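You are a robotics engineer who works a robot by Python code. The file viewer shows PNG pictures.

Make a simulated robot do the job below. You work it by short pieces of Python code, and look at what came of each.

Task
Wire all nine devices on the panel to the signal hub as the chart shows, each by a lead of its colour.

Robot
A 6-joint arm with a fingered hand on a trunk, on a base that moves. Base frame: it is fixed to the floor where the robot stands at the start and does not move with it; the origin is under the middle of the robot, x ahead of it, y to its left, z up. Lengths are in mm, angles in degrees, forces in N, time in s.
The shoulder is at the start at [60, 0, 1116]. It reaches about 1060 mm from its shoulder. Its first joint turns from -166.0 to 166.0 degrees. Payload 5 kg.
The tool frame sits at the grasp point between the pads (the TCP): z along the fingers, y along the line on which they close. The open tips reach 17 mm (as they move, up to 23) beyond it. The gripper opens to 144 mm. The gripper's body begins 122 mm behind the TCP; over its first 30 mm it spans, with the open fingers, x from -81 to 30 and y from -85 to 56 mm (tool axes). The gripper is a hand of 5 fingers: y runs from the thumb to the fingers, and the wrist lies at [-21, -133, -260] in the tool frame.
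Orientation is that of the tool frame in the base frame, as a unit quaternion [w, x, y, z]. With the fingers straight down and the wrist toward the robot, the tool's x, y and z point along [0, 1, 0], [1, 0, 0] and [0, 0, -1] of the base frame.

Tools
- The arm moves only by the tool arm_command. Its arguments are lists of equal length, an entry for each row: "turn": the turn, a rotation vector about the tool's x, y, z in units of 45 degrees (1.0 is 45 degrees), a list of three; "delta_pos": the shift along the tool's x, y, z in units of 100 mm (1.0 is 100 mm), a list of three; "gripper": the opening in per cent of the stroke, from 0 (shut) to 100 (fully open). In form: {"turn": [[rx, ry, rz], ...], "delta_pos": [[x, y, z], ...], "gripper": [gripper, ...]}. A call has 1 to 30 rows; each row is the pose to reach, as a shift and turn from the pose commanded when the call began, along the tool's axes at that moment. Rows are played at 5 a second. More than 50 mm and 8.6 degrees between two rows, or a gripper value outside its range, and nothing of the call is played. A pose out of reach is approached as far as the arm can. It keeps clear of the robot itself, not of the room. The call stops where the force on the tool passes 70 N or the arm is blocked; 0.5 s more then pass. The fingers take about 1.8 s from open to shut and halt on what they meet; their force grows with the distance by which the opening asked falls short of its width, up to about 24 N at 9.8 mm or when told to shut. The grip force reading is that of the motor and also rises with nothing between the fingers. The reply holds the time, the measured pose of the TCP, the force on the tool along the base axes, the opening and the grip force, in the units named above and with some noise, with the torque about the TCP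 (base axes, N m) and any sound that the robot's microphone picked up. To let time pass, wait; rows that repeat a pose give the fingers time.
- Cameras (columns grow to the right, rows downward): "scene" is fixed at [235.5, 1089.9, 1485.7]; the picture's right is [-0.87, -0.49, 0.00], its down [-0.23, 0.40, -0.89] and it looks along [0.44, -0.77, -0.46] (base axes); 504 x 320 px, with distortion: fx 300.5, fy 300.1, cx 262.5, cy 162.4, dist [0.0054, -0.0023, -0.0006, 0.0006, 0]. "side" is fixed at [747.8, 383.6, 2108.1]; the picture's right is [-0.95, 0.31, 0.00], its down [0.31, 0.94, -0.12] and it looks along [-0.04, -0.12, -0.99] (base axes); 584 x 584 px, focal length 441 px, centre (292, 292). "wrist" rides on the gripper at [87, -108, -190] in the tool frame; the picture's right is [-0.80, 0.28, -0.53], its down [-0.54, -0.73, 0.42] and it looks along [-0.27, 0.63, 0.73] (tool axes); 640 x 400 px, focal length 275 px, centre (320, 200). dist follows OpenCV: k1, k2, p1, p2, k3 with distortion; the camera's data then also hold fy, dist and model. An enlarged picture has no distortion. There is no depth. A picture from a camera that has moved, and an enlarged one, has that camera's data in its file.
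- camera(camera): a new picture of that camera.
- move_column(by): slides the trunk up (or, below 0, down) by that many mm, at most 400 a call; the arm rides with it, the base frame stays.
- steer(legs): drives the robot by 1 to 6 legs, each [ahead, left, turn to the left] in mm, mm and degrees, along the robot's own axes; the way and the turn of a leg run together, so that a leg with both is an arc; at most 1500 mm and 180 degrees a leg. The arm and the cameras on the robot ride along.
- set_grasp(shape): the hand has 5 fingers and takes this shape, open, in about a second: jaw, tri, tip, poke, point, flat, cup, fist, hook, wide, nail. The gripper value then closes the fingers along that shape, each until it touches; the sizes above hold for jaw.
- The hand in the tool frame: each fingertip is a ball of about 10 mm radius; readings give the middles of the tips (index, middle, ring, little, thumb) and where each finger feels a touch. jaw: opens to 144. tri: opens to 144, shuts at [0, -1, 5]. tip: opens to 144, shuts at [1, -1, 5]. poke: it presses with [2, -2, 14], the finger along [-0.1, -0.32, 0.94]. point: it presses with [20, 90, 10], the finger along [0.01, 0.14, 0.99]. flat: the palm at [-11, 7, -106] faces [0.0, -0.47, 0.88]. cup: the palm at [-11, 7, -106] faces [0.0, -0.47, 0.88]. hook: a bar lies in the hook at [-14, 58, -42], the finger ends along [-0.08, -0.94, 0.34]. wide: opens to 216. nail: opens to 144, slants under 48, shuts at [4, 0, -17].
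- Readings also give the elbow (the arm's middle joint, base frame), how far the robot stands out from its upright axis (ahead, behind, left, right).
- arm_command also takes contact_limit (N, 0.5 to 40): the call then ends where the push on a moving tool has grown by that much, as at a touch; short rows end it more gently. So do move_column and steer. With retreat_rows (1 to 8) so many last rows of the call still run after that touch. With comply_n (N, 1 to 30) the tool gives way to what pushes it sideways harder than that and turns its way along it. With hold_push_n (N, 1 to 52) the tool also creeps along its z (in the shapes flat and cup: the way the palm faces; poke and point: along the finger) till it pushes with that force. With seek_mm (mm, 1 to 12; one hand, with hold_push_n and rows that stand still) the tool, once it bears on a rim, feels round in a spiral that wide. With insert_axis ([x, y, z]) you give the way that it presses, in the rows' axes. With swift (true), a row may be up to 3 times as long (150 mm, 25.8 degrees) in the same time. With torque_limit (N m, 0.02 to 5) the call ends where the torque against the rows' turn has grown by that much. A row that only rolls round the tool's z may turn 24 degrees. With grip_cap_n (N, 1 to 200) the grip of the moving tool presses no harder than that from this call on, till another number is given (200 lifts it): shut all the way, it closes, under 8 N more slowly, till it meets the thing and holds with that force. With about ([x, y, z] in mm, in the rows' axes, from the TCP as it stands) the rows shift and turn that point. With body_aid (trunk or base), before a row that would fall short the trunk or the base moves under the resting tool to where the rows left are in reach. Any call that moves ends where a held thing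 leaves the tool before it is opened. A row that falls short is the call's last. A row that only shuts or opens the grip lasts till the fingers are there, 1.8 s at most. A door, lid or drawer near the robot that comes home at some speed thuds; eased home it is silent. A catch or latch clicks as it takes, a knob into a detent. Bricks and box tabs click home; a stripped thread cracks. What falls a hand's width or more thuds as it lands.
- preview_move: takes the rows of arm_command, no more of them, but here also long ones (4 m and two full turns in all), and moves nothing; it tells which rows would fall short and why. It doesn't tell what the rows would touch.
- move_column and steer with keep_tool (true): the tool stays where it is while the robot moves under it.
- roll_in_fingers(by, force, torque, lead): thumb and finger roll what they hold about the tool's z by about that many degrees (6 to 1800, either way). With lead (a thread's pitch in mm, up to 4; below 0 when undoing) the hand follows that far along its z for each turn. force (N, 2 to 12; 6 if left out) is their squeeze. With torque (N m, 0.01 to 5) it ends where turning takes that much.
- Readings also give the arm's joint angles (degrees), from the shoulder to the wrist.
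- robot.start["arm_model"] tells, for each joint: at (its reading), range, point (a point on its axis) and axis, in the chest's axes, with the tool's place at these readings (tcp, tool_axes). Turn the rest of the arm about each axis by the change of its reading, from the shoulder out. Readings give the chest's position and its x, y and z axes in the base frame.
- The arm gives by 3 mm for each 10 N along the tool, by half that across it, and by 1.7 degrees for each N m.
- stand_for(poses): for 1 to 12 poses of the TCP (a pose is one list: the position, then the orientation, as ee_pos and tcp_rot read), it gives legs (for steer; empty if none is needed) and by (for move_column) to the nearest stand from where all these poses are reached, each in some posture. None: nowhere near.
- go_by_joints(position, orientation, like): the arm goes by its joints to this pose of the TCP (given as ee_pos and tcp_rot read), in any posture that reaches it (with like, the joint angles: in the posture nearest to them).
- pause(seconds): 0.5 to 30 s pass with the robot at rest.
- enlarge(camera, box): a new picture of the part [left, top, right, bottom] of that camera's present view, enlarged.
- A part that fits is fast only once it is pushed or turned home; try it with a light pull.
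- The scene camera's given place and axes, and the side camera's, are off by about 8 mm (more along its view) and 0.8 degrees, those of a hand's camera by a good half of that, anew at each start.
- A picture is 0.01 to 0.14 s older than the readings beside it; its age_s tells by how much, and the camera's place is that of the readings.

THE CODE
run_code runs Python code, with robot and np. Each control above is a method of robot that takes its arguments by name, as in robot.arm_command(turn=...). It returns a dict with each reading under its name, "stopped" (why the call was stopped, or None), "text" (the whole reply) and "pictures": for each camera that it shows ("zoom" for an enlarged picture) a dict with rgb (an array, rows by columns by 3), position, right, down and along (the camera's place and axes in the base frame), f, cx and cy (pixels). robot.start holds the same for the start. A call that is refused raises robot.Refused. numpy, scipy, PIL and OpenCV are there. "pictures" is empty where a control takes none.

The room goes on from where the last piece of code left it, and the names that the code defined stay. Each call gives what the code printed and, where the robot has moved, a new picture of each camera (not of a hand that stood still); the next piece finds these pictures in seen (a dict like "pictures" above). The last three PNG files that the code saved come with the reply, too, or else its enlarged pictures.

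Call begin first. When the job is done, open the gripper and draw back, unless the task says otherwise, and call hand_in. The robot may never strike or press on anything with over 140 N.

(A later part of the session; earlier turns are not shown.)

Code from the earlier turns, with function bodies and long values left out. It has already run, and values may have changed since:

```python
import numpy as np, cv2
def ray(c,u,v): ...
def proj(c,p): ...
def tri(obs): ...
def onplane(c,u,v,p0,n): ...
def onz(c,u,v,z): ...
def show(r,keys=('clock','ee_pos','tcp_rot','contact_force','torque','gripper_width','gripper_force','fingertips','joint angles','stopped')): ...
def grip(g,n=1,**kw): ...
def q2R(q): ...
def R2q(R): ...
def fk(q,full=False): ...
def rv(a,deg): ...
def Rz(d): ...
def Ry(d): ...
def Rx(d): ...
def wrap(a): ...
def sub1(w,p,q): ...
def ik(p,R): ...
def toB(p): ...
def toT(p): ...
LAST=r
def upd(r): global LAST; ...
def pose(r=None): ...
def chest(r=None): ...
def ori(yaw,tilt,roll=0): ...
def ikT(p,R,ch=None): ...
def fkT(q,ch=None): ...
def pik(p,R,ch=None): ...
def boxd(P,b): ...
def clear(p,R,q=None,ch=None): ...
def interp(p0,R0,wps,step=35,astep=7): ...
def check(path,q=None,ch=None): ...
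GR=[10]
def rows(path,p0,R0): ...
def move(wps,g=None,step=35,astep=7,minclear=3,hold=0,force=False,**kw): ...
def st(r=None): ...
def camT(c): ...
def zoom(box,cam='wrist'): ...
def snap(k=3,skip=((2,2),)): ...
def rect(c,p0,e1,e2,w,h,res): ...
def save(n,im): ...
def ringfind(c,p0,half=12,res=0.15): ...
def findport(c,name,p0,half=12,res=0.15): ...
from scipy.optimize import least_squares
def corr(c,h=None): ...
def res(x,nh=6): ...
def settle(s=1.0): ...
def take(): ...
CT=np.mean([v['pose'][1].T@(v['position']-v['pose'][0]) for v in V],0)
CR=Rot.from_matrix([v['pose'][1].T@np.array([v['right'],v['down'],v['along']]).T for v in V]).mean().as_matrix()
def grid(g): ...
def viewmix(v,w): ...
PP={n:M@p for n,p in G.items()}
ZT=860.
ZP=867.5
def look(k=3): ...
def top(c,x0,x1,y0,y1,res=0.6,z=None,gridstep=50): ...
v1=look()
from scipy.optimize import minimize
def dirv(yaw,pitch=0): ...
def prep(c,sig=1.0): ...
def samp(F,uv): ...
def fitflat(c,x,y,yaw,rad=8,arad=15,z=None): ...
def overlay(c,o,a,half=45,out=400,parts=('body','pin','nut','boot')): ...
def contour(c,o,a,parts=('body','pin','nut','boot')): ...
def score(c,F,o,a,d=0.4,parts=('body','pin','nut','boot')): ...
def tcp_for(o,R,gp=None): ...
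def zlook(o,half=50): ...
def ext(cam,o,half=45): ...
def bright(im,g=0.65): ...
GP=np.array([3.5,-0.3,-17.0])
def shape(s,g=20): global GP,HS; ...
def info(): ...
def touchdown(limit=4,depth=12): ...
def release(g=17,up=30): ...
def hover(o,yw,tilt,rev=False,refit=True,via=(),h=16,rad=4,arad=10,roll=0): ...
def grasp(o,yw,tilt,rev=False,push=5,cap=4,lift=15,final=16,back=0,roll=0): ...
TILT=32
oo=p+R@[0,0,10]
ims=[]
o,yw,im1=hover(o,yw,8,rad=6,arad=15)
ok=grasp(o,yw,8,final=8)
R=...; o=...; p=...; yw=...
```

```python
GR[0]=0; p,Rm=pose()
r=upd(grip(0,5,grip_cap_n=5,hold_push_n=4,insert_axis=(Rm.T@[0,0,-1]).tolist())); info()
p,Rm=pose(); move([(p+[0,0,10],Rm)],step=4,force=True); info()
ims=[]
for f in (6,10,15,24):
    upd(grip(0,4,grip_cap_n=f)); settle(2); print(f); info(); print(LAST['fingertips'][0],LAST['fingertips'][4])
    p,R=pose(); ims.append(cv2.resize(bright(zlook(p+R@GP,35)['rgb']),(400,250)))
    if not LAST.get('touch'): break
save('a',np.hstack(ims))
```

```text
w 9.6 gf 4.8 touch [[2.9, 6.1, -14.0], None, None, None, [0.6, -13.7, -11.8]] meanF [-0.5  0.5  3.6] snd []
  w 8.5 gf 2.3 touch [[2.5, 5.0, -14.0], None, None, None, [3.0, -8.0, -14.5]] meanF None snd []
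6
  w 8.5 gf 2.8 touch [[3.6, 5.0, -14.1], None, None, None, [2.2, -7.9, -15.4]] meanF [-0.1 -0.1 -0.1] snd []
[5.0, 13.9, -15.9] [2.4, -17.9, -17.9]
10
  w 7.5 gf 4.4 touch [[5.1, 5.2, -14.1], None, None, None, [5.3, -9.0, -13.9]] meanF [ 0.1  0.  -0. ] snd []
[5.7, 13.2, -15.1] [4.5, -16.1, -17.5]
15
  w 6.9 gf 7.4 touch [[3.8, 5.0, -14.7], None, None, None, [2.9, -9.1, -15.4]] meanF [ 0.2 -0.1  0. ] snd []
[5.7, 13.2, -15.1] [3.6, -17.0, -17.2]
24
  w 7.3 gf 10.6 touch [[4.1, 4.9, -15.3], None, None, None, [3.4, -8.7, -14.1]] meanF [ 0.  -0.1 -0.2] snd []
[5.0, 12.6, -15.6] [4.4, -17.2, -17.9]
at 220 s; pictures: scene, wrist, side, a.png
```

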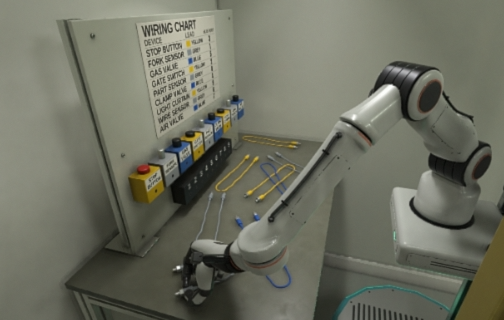

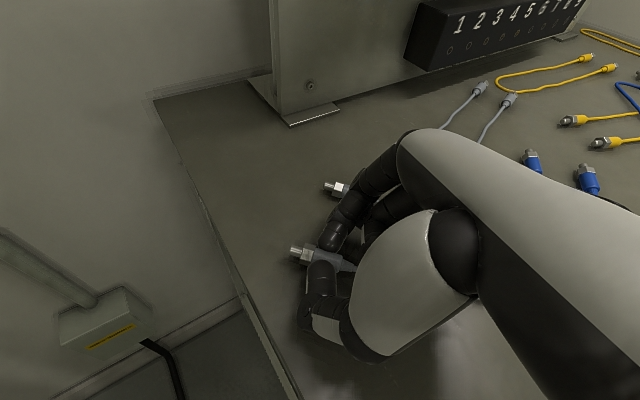

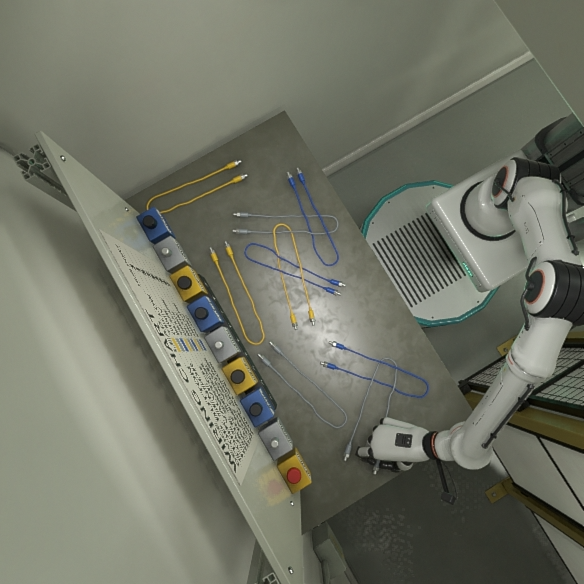

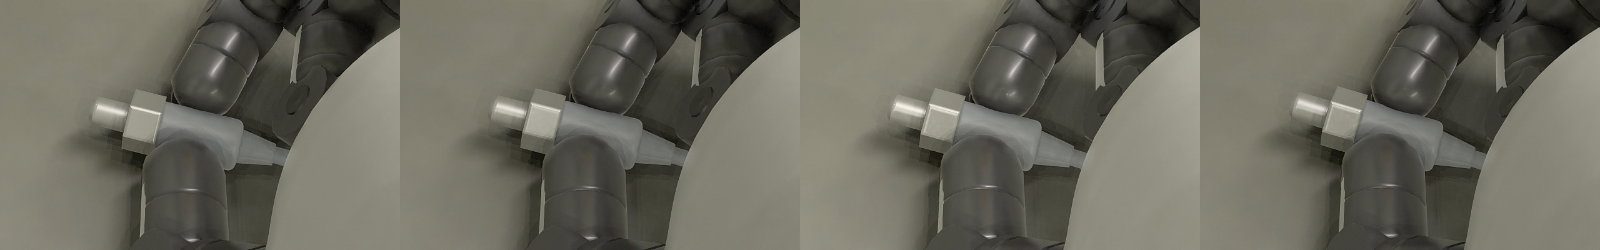

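```python
upd(grip(0,4,grip_cap_n=200)); settle(1.5); info()
CAMTOOL=dict(position=CT.copy(),f=274.7,cx=320.,cy=200.); CAMTOOL['right'],CAMTOOL['down'],CAMTOOL['along']=CR.T; CAMTOOL=corr(CAMTOOL)
def handview(half=33):
    uv=proj(CAMTOOL,GP+[8,0,8]); h=max(half*274.7/225,33.4)
    z=zoom([uv[0]-1.6*h,uv[1]-h,uv[0]+1.6*h,uv[1]+h]); c=dict(CAMTOOL); c.update(rgb=z['rgb'],f=z['f'],cx=z['cx']-.5,cy=z['cy']-.5); return c
def adir(t,y): t,y=np.radians(t),np.radians(y); return np.array([np.cos(t)*np.cos(y),np.sin(y),np.sin(t)*np.cos(y)])
def touchmid():
    t=LAST.get('touch')
    return (np.array(t[0])+np.array(t[4]))/2 if t and t[0] and t[4] else None
def fithand(c,x0,ymid,parts=('body','pin','nut','boot'),wide=True):
    # x = centre xyz, pitch, yaw in the tool frame
    px=c['f']/225
    def cost(x,F,d): return -score(c,F,x[:3],adir(x[3],x[4]),d,parts)+0.004*((x[1]-ymid)/1.0)**2+0.002*(x[4]/4)**2
    F=prep(c,0.7*px); cand=[]
    for dt in (np.arange(-24,25,6) if wide else (-4,0,4)):
        for dx in (np.arange(-6,7,2) if wide else (-1.5,0,1.5)):
            for dz in (np.arange(-4.5,5,1.5) if wide else (-1.5,0,1.5)):
                x=np.array(x0,float)+[dx,0,dz,dt,0]; x[1]=ymid; cand.append((cost(x,F,1.0),x))
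    cand.sort(key=lambda t:t[0]); F2=prep(c,0.22*px); best=None
    for _,x in cand[:4]:
        for FF,d in ((F,0.9),(F2,0.35)):
            so=minimize(cost,x,args=(FF,d),method='Nelder-Mead',options=dict(initial_simplex=np.vstack([x,x+np.diag([.6,.6,.6,2.5,2.5])]),xatol=.03,fatol=1e-4)); x=so.x
        if best is None or so.fun<best.fun: best=so
    return best.x,-best.fun
c=handview(); tm=touchmid(); print(tm)
IH,s_=fithand(c,[2,-2,-12,30,0],tm[1]); print(IH,s_)
save('a',overlay(c,IH[:3],adir(*IH[3:]),half=33,out=700))
```

```text
w 7.3 gf 11.0 touch [[4.3, 5.3, -15.5], None, None, None, [3.0, -9.3, -13.5]] meanF [-0.1  0.2 -0.2] snd []
[  3.65  -2.   -14.5 ]
[  1.09  -1.86 -14.05  30.81   0.17] 0.5682783437775838
at 222 s; pictures: scene, wrist, side, a.png
```

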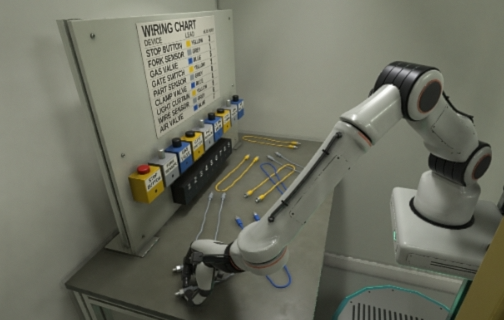

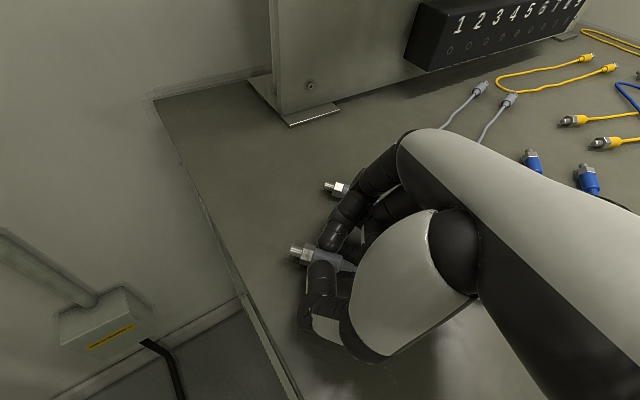

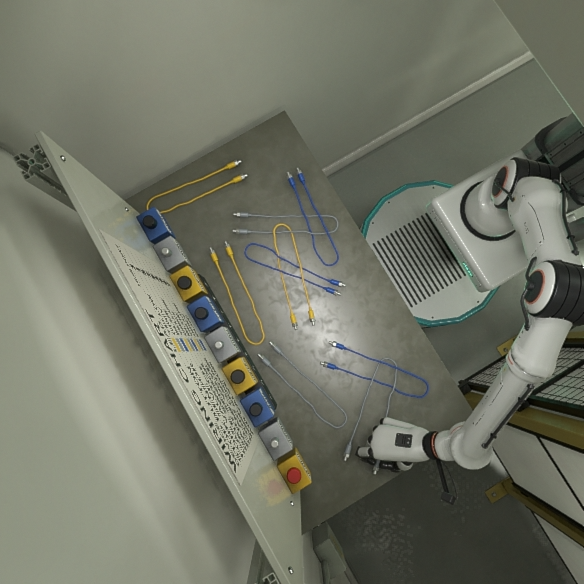

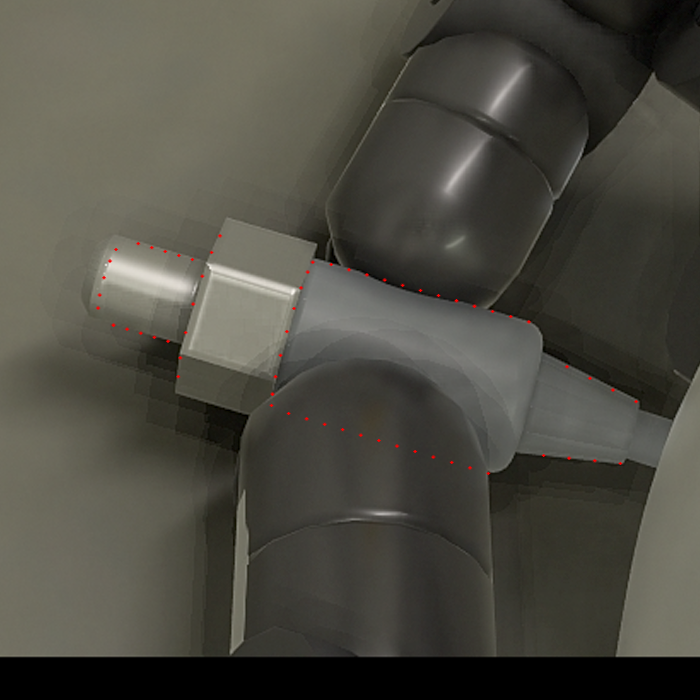

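```python
S_TIP=31.8; RP=4.15
def plugpose(x=None):
    x=IH if x is None else x; p,R=pose(); a=R@adir(*x[3:]); return p+R@x[:3]+a*S_TIP, a
def tool_for(tip,x,roll,yaw=0,pitch=0):
    a=adir(*x[3:]); y=np.array([0,1.,0]); y=y-a*(a@y); y/=np.linalg.norm(y); Bt=np.array([a,y,np.cross(a,y)]).T
    Bw=Rz(yaw)@Ry(-pitch)@Rx(roll)@np.array([[1,0,0],[0,-1,0],[0,0,-1.]]).T
    R=Bw@Bt.T
    return np.asarray(tip,float)-R@(x[:3]+a*S_TIP), R
def remeasure(wide=True):
    global IH
    settle(1.0); tm=touchmid()
    if tm is None: raise RuntimeError('no plug in the fingers')
    c=handview(); IH,s_=fithand(c,IH,0.5*(tm[1]+IH[1]),wide=wide); print('in hand',IH,round(s_,2),'touch',tm,'w',LAST['gripper_width'],LAST['gripper_force'])
    return overlay(c,IH[:3],adir(*IH[3:]),half=33,out=400)
p,R=pose()
ROLL=28
move([(p+[0,0,70],R),tool_for([850,430,960],IH,10,20),tool_for(PP['h1']-[25,0,0],IH,ROLL)],step=18,astep=5,minclear=0); st()
im=remeasure(); print(plugpose())
save('a',np.hstack([im,cv2.resize(bright(ext('scene',PP['h1']+[-40,0,30],110)['rgb']),(630,400)),cv2.resize(bright(ext('side',PP['h1']+[-40,0,0],90)['rgb']),(400,400))]))
```

```text
t 227.0 p [884.9 295.7 917.4] F [0.3 0.8 0.1] w 6.1 gf 10.6 q [-15, 34, 0, 94, -42, 40, 134]
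in hand [  0.33  -1.21 -12.1   30.47   1.77] 0.49 touch [  3.7   -2.15 -13.75] w 6.1 11.2
(array([910.78, 291.23, 927.04]), array([ 1.  , -0.02, -0.  ]))
at 228 s; pictures: scene, wrist, side, a.png
```

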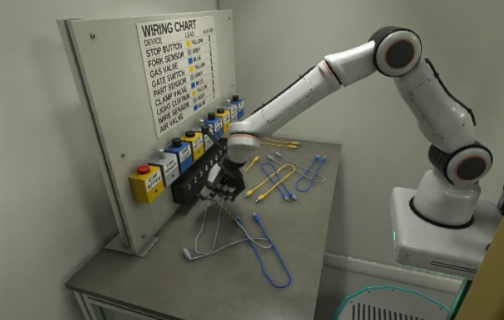

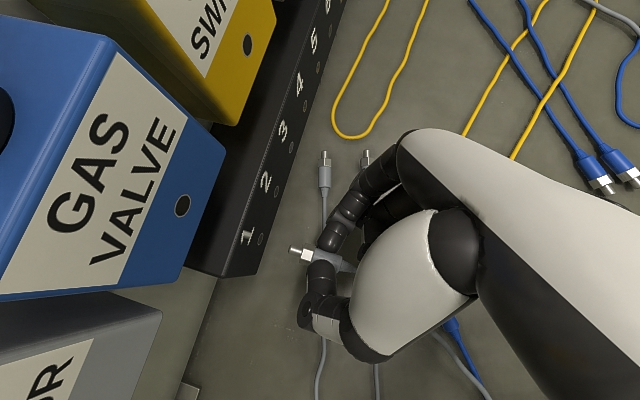

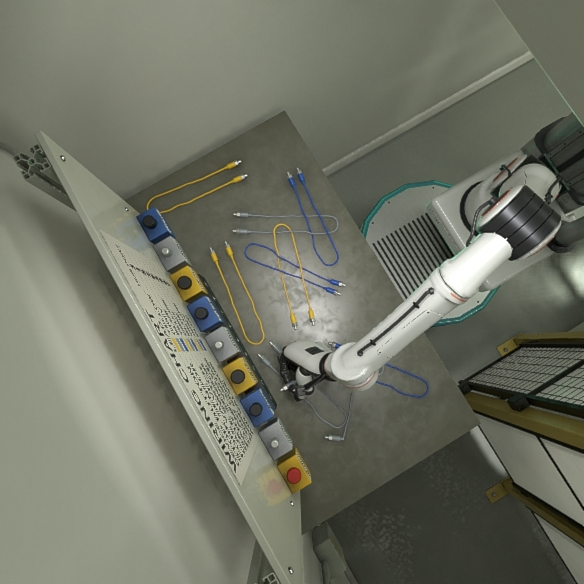

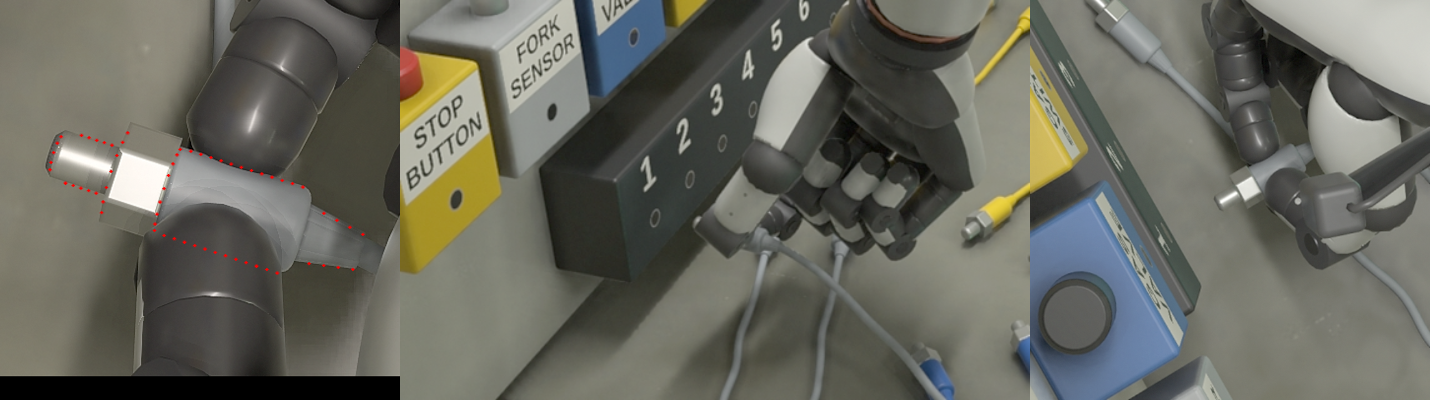

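```python
def touchavg(n=4):
    T=[]
    for i in range(n):
        settle(0.5); t=LAST.get('touch')
        if t and t[0] and t[4]: T.append([t[0],t[4]])
    if not T: return None
    return np.median(np.array(T),0) if len(T)>2 else np.mean(T,0)
BELOW=1.5
def fithand(c,x0,tm,parts=('body','pin','nut','boot'),wide=True):
    px=c['f']/225
    def cost(x,F,d):
        a=adir(x[3],x[4]); dn=np.array([-a[2],0,a[0]]); e=x[:3]-tm; e=e-a*(a@e)
        return -score(c,F,x[:3],a,d,parts)+0.006*(e[1]/1.0)**2+0.006*((e@dn-BELOW)/1.0)**2+0.003*(x[4]/3)**2
    F=prep(c,0.7*px); cand=[]
    for dt in (np.arange(-30,31,5) if wide else (-4,0,4)):
        t=x0[3]+dt; a=adir(t,0); dn=np.array([-a[2],0,a[0]])
        for ds in np.arange(-8,7,1.5):
            for dz in (-2,0,2):
                x=np.r_[tm+a*ds+dn*(BELOW+dz),t,0]; cand.append((cost(x,F,1.0),x))
    cand.sort(key=lambda t:t[0]); F2=prep(c,0.22*px); best=None
    for _,x in cand[:4]:
        for FF,d in ((F,0.9),(F2,0.35)):
            so=minimize(cost,x,args=(FF,d),method='Nelder-Mead',options=dict(initial_simplex=np.vstack([x,x+np.diag([.6,.6,.6,2.5,2.5])]),xatol=.03,fatol=1e-4)); x=so.x
        if best is None or so.fun<best.fun: best=so
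    return best.x,-best.fun
def remeasure(wide=True,n=4):
    global IH
    T=touchavg(n)
    if T is None: raise RuntimeError('no plug in the fingers')
    tm=T.mean(0)
    c=handview(); IH,s_=fithand(c,IH,tm,wide=wide); print('in hand',IH,round(s_,2),'touch',tm,round(T[0,1]-T[1,1],1),'w',LAST['gripper_width'],LAST['gripper_force'])
    return overlay(c,IH[:3],adir(*IH[3:]),half=33,out=400)
im=remeasure()
port=PP['h1']
move([tool_for(port-[4,0,0],IH,ROLL)],step=6,minclear=-5); settle(0.8); print(plugpose()[0]-port)
r=move([tool_for(port+[13,0,0],IH,ROLL)],step=1.5,contact_limit=4,force=True); print(r['text'])
settle(1); info(); print('tip-port',plugpose()[0]-port)
c=handview(40)
save('a',np.hstack([im,overlay(c,IH[:3],adir(*IH[3:]),half=40,out=400),cv2.resize(bright(ext('side',port+[-20,0,0],90)['rgb']),(400,400))]))
```

```text
in hand [  1.23  -2.12 -13.51  27.06   0.18] 0.49 touch [  3.88  -2.07 -14.05] 13.8 w 6.1 11.4
[-4.21 -1.11 -0.25]
STOPPED stopped in row 8: the force on the tool changed by as much as was asked; the commanded pose now lies on the row's line, as far along as the tool got
clock: 234.9
ee_pos: [823.6, 493.5, 917.8]
tcp_rot: [-0.261, 0.943, 0.051, 0.199]
contact_force: [2.4, 0.4, 0.1]
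torque: [-0.01, 0.04, 0.02]
gripper_width: 5.3
gripper_force: 22.7
shape: nail
fingertips: [[5.0, 12.3, -16.0], [-11.9, -3.4, -82.7], [-35.3, -5.3, -93.0], [-53.7, -7.7, -100.2], [4.2, -15.8, -18.3]]
touch: [[5.0, 5.2, -14.1], -, -, -, [5.7, -9.5, -11.8]]
joint angles: [-13.6, 39.0, 0.0, 83.6, -36.8, 47.8, 121.5]
elbow: [354.8, 311.5, 1367.8]
joints allow a turn about the tool's z of: [140.0, -40.0]
trunk travel left (down, up): [-525.0, 65.0]
robot x, y, heading: [69.7, 187.1, 12.3]
stands out: [815.0, 319.0, 319.0, 319.0]
chest position: [71.5, 187.3, 1116.1]
chest axes: [[0.9765, 0.2154, -0.0017], [-0.2154, 0.9765, -0.0009], [0.0015, 0.0012, 1.0]]
stopped in row 8: the force on the tool changed by as much as was asked; the commanded pose now lies on the row's line, as far along as the tool got
  w 4.5 gf 18.3 touch [[4.0, 5.8, -13.6], None, None, None, [2.2, -7.3, -14.4]] meanF [-0.1 -0.4 -2.1] snd []
tip-port [5.   0.87 0.97]
at 236 s; pictures: scene, wrist, side, a.png
```

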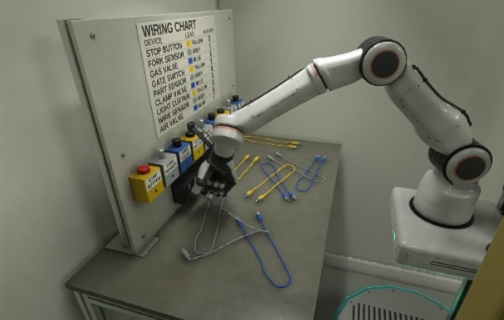

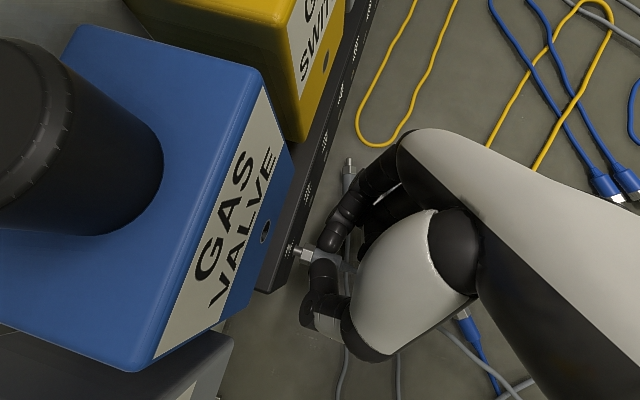

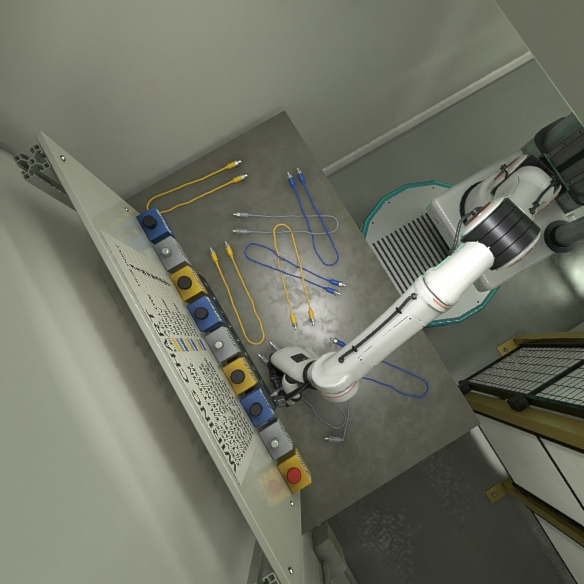

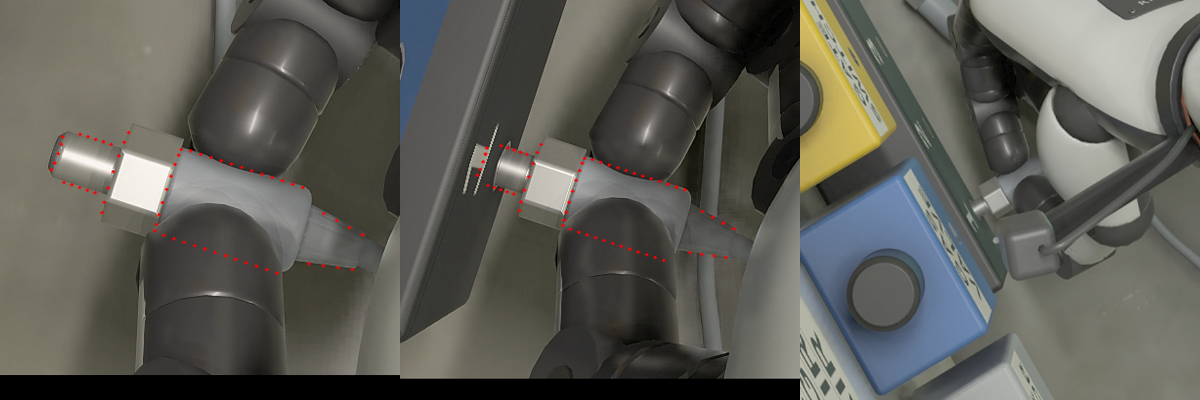

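```python
p,R=pose()
r=move([(p+[10,0,-0.8],R)],step=1.0,contact_limit=14,force=True); print(r['text'])
settle(1); info(); print('tip-port',plugpose()[0]-port); print(LAST['text'][-300:])
c=handview(40)
save('a',np.hstack([overlay(c,IH[:3],adir(*IH[3:]),half=40,out=500),cv2.resize(bright(ext('side',port+[-20,0,0],90)['rgb']),(500,500))]))
```

```text
STOPPED stopped in row 11: the force on the tool changed by as much as was asked; the commanded pose now lies on the row's line, as far along as the tool got
clock: 238.9
ee_pos: [828.7, 493.4, 917.2]
tcp_rot: [-0.257, 0.944, 0.05, 0.199]
contact_force: [-4.1, -1.1, 0.8]
torque: [-0.02, -0.04, 0.0]
gripper_width: 5.5
gripper_force: 23.7
shape: nail
fingertips: [[3.8, 12.4, -16.6], [-11.9, -3.4, -82.7], [-35.3, -5.3, -93.0], [-53.7, -7.7, -100.2], [3.1, -15.3, -18.4]]
touch: [[3.4, 4.9, -14.4], -, -, -, [5.4, -7.8, -13.3]]
joint angles: [-13.8, 39.8, 0.0, 82.4, -37.5, 48.6, 121.6]
elbow: [358.2, 312.4, 1359.7]
joints allow a turn about the tool's z of: [140.0, -40.0]
trunk travel left (down, up): [-525.0, 65.0]
robot x, y, heading: [69.8, 187.1, 12.3]
stands out: [817.0, 319.0, 319.0, 319.0]
chest position: [71.0, 187.1, 1116.0]
chest axes: [[0.9766, 0.2153, -0.0011], [-0.2153, 0.9766, -0.0008], [0.0009, 0.001, 1.0]]
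stopped in row 11: the force on the tool changed by as much as was asked; the commanded pose now lies on the row's line, as far along as the tool got
  w 5.5 gf 23.7 touch [[3.7, 5.5, -14.4], None, None, None, [5.2, -8.1, -12.3]] meanF [-4.1 -0.4 -0.5] snd []
tip-port [ 9.79 -0.06 -1.08]
, 48.7, 121.4]
elbow: [358.2, 312.4, 1359.7]
trunk travel left (down, up): [-525.0, 65.0]
robot x, y, heading: [69.6, 187.0, 12.3]
stands out: [817.0, 319.0, 319.0, 319.0]
chest position: [71.0, 187.1, 1116.0]
chest axes: [[0.9765, 0.2154, -0.0013], [-0.2154, 0.9765, -0.0008], [0.0011, 0.0011, 1.0]]
at 240 s; pictures: scene, wrist, side, a.png
```

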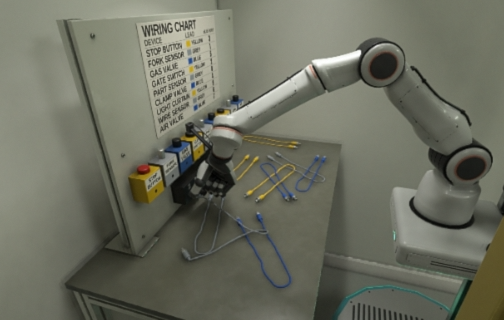

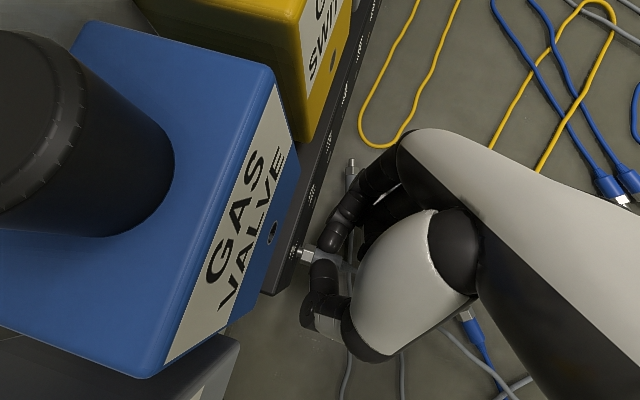

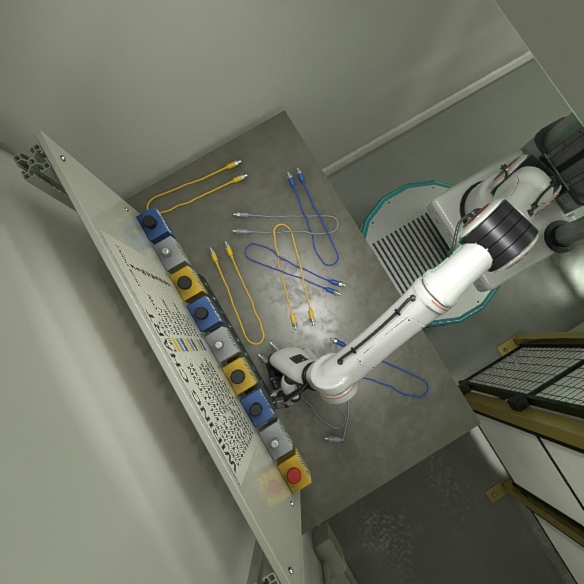

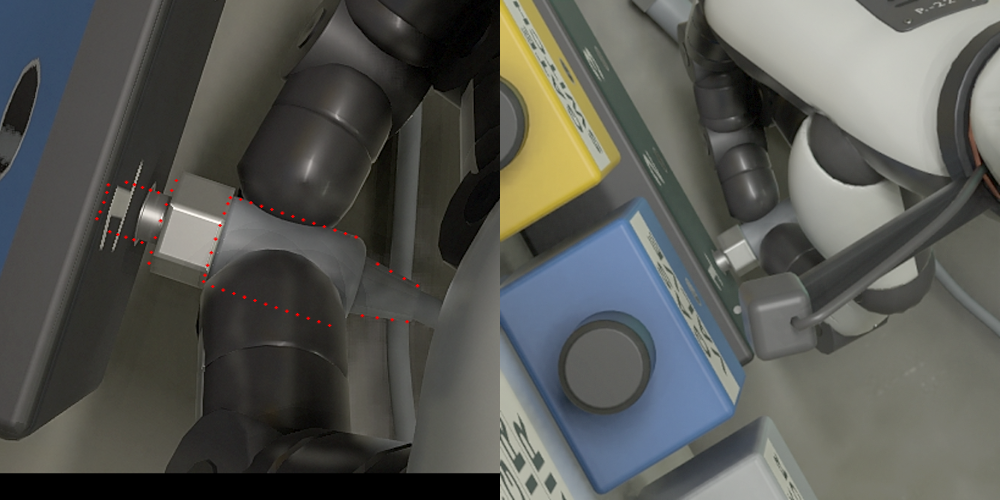

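```python
def push(F,n=8,**kw):
    p,R=pose(); return upd(grip(GR[0],n,hold_push_n=F,insert_axis=(R.T@[1,0,0]).tolist(),**kw))
r=push(18); print(r['text'])
settle(0.5); info(); print('tip-port',plugpose()[0]-port)
c=handview(40)
save('a',np.hstack([overlay(c,IH[:3],adir(*IH[3:]),half=40,out=500),cv2.resize(bright(ext('side',port+[-20,0,0],90)['rgb']),(500,500))]))
```

```text
clock: 241.7
ee_pos: [831.6, 493.0, 917.7]
tcp_rot: [-0.257, 0.945, 0.049, 0.198]
contact_force: [-18.2, -4.3, 0.5]
mean force: [-13.13, -2.96, 0.26]
torque: [0.01, -0.1, -0.1]
gripper_width: 6.2
gripper_force: 24.6
shape: nail
fingertips: [[3.8, 12.4, -16.6], [-11.9, -3.4, -82.7], [-35.3, -5.3, -93.0], [-53.7, -7.7, -100.2], [2.2, -14.7, -18.5]]
touch: [[5.3, 6.0, -11.4], -, -, -, [5.3, -8.2, -12.6]]
joint angles: [-13.7, 40.7, 0.0, 80.9, -37.3, 49.6, 120.9]
elbow: [363.7, 315.0, 1357.6]
joints allow a turn about the tool's z of: [140.0, -40.0]
trunk travel left (down, up): [-525.0, 65.0]
robot x, y, heading: [69.5, 187.0, 12.3]
stands out: [821.0, 319.0, 319.0, 319.0]
chest position: [70.5, 188.1, 1114.7]
chest axes: [[0.9765, 0.2154, -0.0002], [-0.2154, 0.9765, -0.0008], [0.0, 0.0008, 1.0]]
heard: snap
  w 6.1 gf 24.5 touch [[4.9, 5.7, -10.8], None, None, None, [3.6, -7.7, -12.9]] meanF [-18.5  -0.    1. ] snd []
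tip-port [12.64 -1.29 -0.87]
at 242 s; pictures: scene, wrist, side, a.png
```

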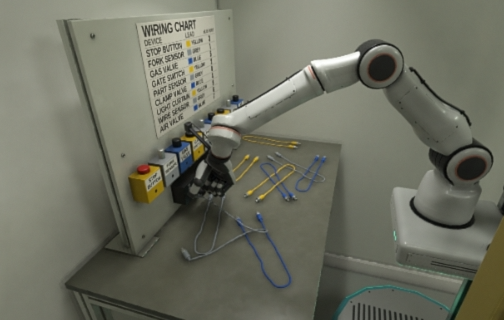

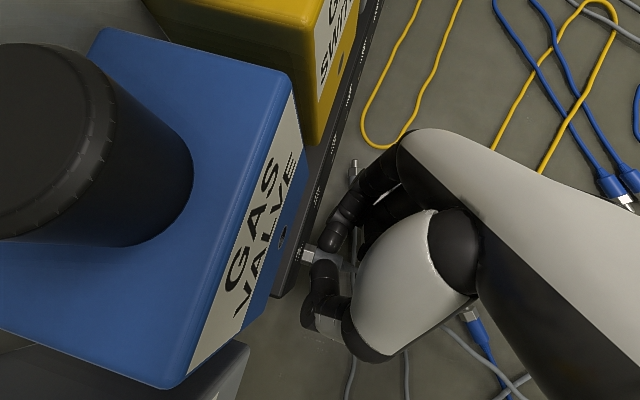

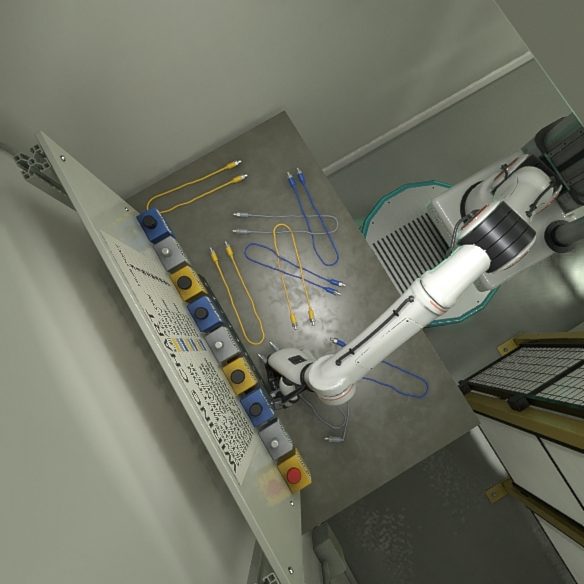

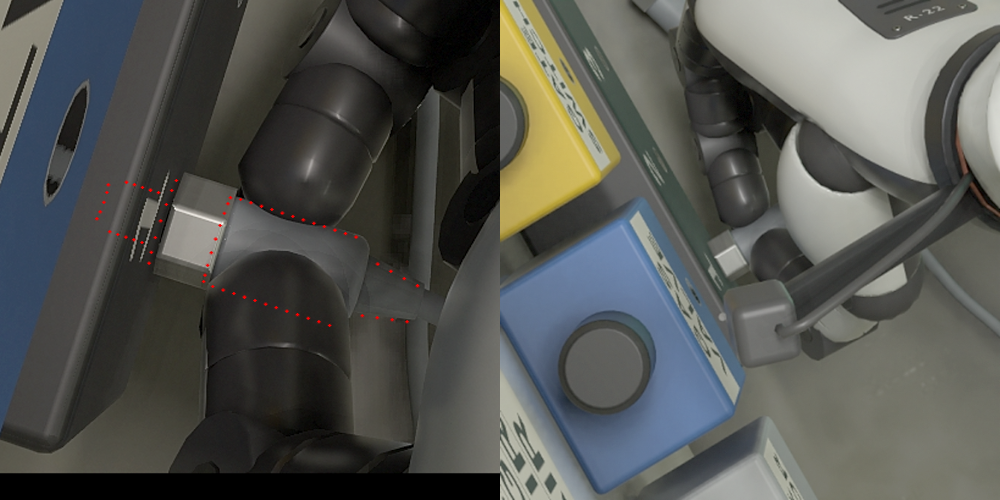

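```python
def rel(d,n=3,**kw):
    p,R=pose(); dd=R.T@np.asarray(d,float)/100
    return upd(robot.arm_command(turn=[[0,0,0]]*n,delta_pos=[(dd*(i+1)/n).tolist() for i in range(n)],gripper=[GR[0]]*n,**kw))
def meanF(s=0.6):
    settle(s); return toT(LAST['mean force'])
for i in range(5):
    rel([-2.5,0,0],2); F=meanF(); print(F,plugpose()[0]-port)
    if F[0]>2.5: break
```

```text
[-11.01  -0.57   0.78] [12.51 -1.28 -0.81]
[-5.42 -0.11 -0.03] [12.37 -1.31 -0.64]
[ 1.9  -1.25 -2.71] [11.63 -0.23  0.96]
[ 8.18 -0.14 -1.47] [11.45  0.03 -0.57]
at 247 s; pictures: scene, wrist, side
```

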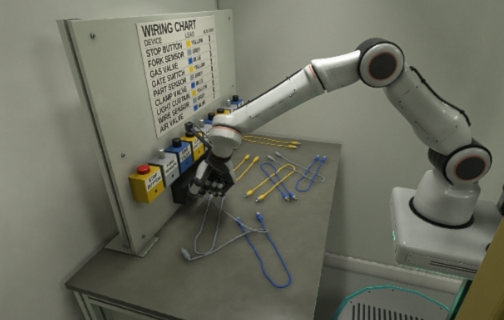

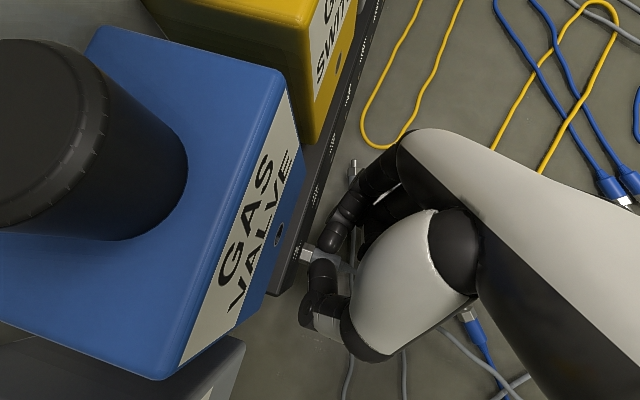

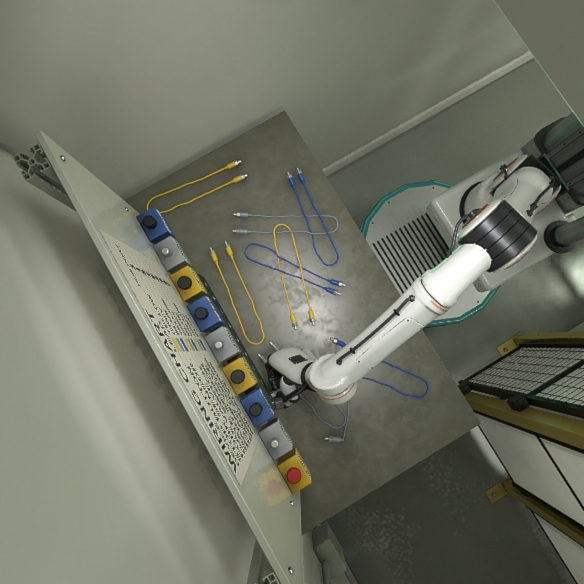

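```python
rel([3,0,0],2); print(meanF())
GR[0]=17; upd(grip(17,3)); info()
p,R=pose(); r=move([(p-R[:,2]*30,R)],step=6,force=True,contact_limit=8); st()
p,R=pose(); move([(p+[-60,0,30],R)],step=20,minclear=-5)
move([([800,250,1000],ori(20,20,10))],minclear=10)
v=look(); st()
save('a',v['rgb'][:,:1500])
```

```text
[-5.65 -1.46 -1.16]
  w 25.6 gf 0.0 touch None meanF [-0.8 -0.2  0. ] snd []
t 253.2 p [904.5 282.9 940.8] F [ 0.6 -0.4  0.1] w 25.5 gf 0.1 q [-13, 36, 0, 85, -37, 49, 120]
t 256.8 p [797.7 251.3 999.9] F [ 0.3 -0.2  0.1] w 25.5 gf 0.1 q [-15, 17, 0, 105, -52, 52, 104]
at 257 s; pictures: scene, wrist, side, a.png
```

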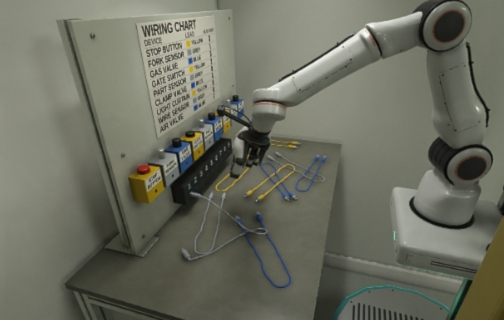

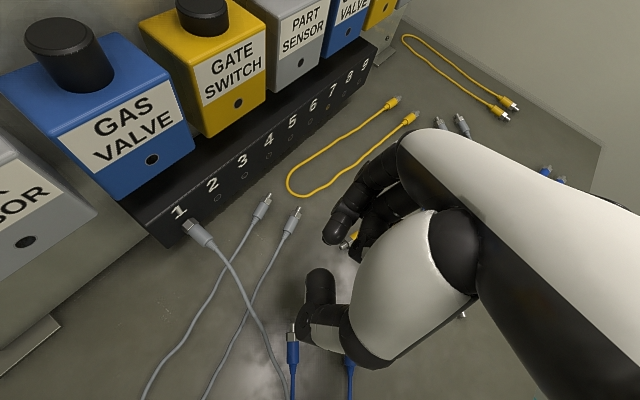

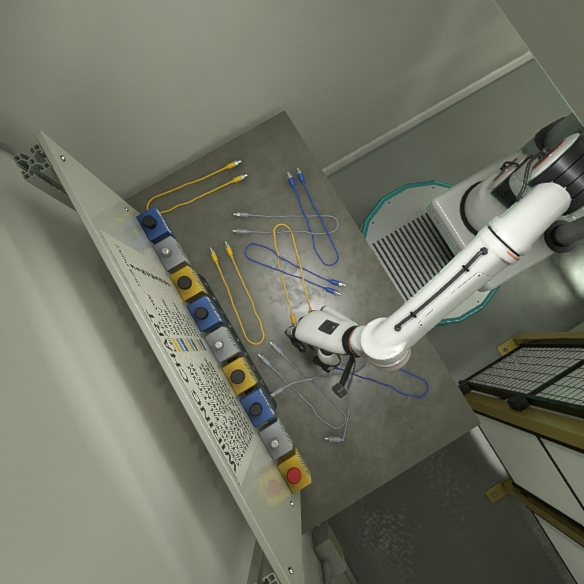

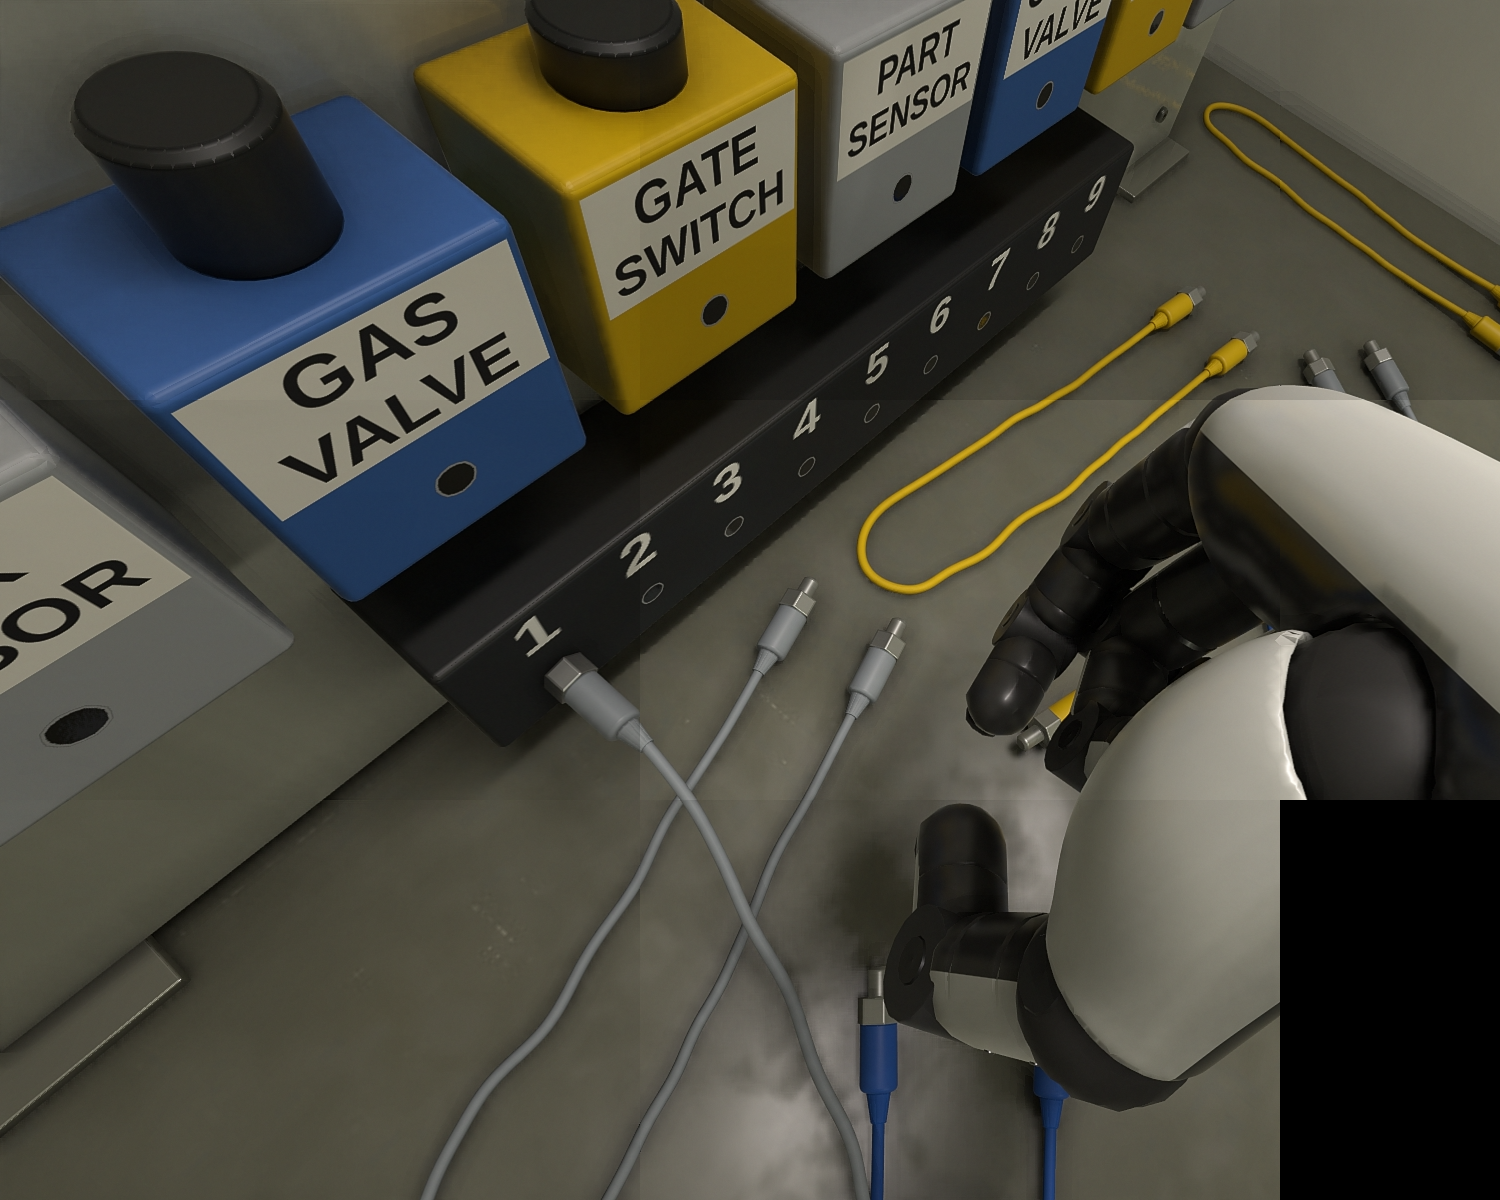

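```python
def sidesnap(box=(125,130,485,490),k=2):
    l,t,r_,b=box; w=(r_-l)/k; s=584/w; im=np.zeros((584*k,584*k,3),np.uint8)
    for j in range(k):
        for i in range(k):
            c=zoom([l+w*i,t+w*j,l+w*(i+1),t+w*(j+1)],'side'); im[584*j:584*(j+1),584*i:584*(i+1)]=c['rgb']
            if i==0 and j==0: d=dict(c)
    d['rgb']=im; d['cx']-=.5; d['cy']-=.5; return d
ss=sidesnap()
known=[]
for vv,x,y,yaw in [(v1,888,-122,-95),(v1,842,-116,-95),(v1,778,-146,-33),(v1,753,-187,-33),(v,911,200,-72),(v,868,188,-72)]:
    o_,yw_,s_=fitflat(vv,x,y,yaw,6,10); known.append((o_,yw_)); print(o_,yw_,s_)
prs=[]
for o_,yw_ in known:
    o2,yw2,s2=fitflat(ss,o_[0],o_[1],yw_,18,5); print('side',o2-o_,yw2-yw_,s2); prs.append((o_,proj(ss,o2)))
save('a',top(ss,470,990,-420,680,0.8))
```

```text
[ 886.71 -120.74  867.5 ] -95.10021939073343 0.9769594602394791
[ 841.01 -114.66  867.5 ] -95.80707215575248 1.0102437922488086
[ 778.37 -144.96  867.5 ] -32.58627262119467 0.4967024541743423
[ 751.92 -186.77  867.5 ] -33.03620807806695 0.5436745296785797
[908.1  208.96 867.5 ] -73.43189749623004 0.47776823075137276
[863.34 196.07 867.5 ] -73.71341972824177 0.46218673366567364
side [-10.97  -2.28   0.  ] -1.1353534905062332 0.7619549950071866
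side [-10.93  -1.89   0.  ] -2.366773583917521 0.7716675771103388
side [-11.8   -1.59   0.  ] -2.715092445973184 0.3694627281224382
side [-12.44  -1.79   0.  ] -1.1625821898901378 0.41773415632221994
side [-9.6  -2.25  0.  ] 0.5176579779869996 0.38873458391838306
side [-9.81 -0.99  0.  ] -5.589535557693836 0.36844473396954336
at 257 s; pictures: a.png
```

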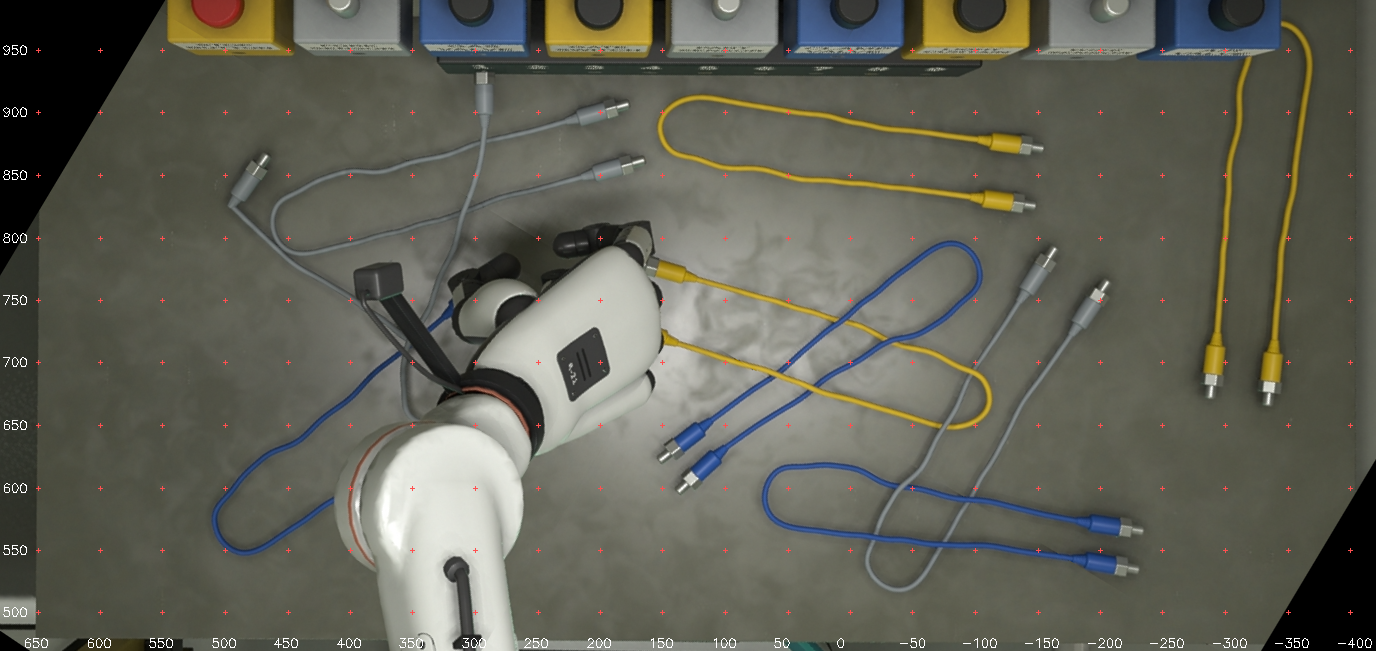

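```python
def res3(h):
    c=corr(ss,h); return np.r_[np.concatenate([proj(c,o_)-uv for o_,uv in prs])/0.7,h[:3]/10,h[3:]/0.8]
so=least_squares(res3,np.zeros(6)); HSD=so.x; print(HSD,np.abs(so.fun[:-6]).max())
def overview(x0=470,x1=990,y0=-420,y1=680,res=0.8):
    global SS
    SS=corr(sidesnap(),HSD); return top(SS,x0,x1,y0,y1,res)
for yaw in (84,120,150,170,180,190): print(yaw,pik([815,30,880],ori(yaw,-8)),clear(np.array([815,30,880.]),ori(yaw,-8)))
print(pik([841,-115,880],ori(84,-8)))
print(pik([863,196,880],ori(106,-8)),clear(np.array([863,196,878.]),ori(106,-8)))
for n in ('d1','d2','d4','d9'):
    for ro in (0,15,28): 
        p_,R_=tool_for(PP[n]+[12,0,0],IH,ro); print(n,ro,pik(p_,R_),clear(p_,R_))
```

```text
[-3.    0.89  1.87 -0.25 -0.25 -0.28] 0.865132812390032
84 [([11, 29, 106, -24, 9, 10], 41), ([11, 29, 106, 161, -9, -166], 3)] (28.4, 'table', 3)
120 [([20, 33, 99, 48, 32, -107], 48), ([20, 33, 99, -115, -32, 89], 48)] (28.4, 'table', 3)
150 [([23, 41, 85, 32, 61, -133], 39), ([23, 41, 85, -116, -61, 80], 48)] (28.4, 'table', 3)
170 [([23, 48, 73, 19, 80, -149], 23), ([23, 48, 73, -116, -80, 77], 48)] (28.4, 'table', 3)
180 [([23, 52, 66, 12, 90, -157], 15), ([23, 52, 66, -115, -90, 76], 49)] (28.4, 'table', 3)
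190 [([22, 57, 58, 4, 100, -166], 6), ([22, 57, 58, -114, -100, 76], 50)] (28.4, 'table', 3)
[([25, 39, 90, 17, 17, -45], 57), ([25, 39, 90, -154, -17, 143], 10)]
[([-1, 34, 98, 13, 12, -36], 49), ([-1, 34, 98, -161, -12, 150], 3)] (3.1, 'hub', 1)
d1 0 [([-35, 61, 35, -79, 107, 102], 33), ([-35, 61, 35, 169, -107, -10], -5)] (10.3, 'dev', 0)
d1 15 [([-31, 50, 49, -59, 90, 113], 47), ([-31, 50, 49, 173, -90, -14], -9)] (9.5, 'dev', 3)
d1 28 [([-27, 44, 59, -43, 76, 117], 55), ([-27, 44, 59, 179, -76, -21], -15)] (8.7, 'dev', 3)
d2 0 [([-29, 48, 56, -74, 93, 111], 54), ([-29, 48, 56, 162, -93, -13], 2)] (8.7, 'dev', 3)
d2 15 [([-25, 42, 64, -56, 79, 115], 57), ([-25, 42, 64, 169, -79, -20], -5)] (8.7, 'dev', 3)
d2 28 [([-20, 37, 69, -40, 68, 115], 57), ([-20, 37, 69, 177, -68, -28], -13)] (8.7, 'dev', 3)
d4 0 [([-16, 36, 76, -70, 74, 116], 56), ([-16, 36, 76, 151, -74, -23], 13)] (8.7, 'dev', 3)
d4 15 [([-11, 33, 78, -51, 65, 111], 61), ([-11, 33, 78, 164, -65, -34], 0)] (8.7, 'dev', 3)
d4 28 [([-6, 31, 79, -33, 58, 103], 68), ([-6, 31, 79, 178, -58, -46], -14)] (8.7, 'dev', 3)
d9 0 [([21, 40, 70, -54, 46, 91], 68), ([21, 40, 70, 150, -46, -65], 14)] (8.7, 'dev', 3)
d9 15 [([26, 44, 60, -30, 54, 70], 58), ([26, 44, 60, 179, -54, -82], -15)] (8.7, 'dev', 3)
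d9 28 [([30, 50, 49, -17, 67, 56], 47), ([30, 50, 49, -161, -67, -88], 3)] (8.7, 'dev', 3)
at 257 s; pictures: none, as the robot has not moved
```

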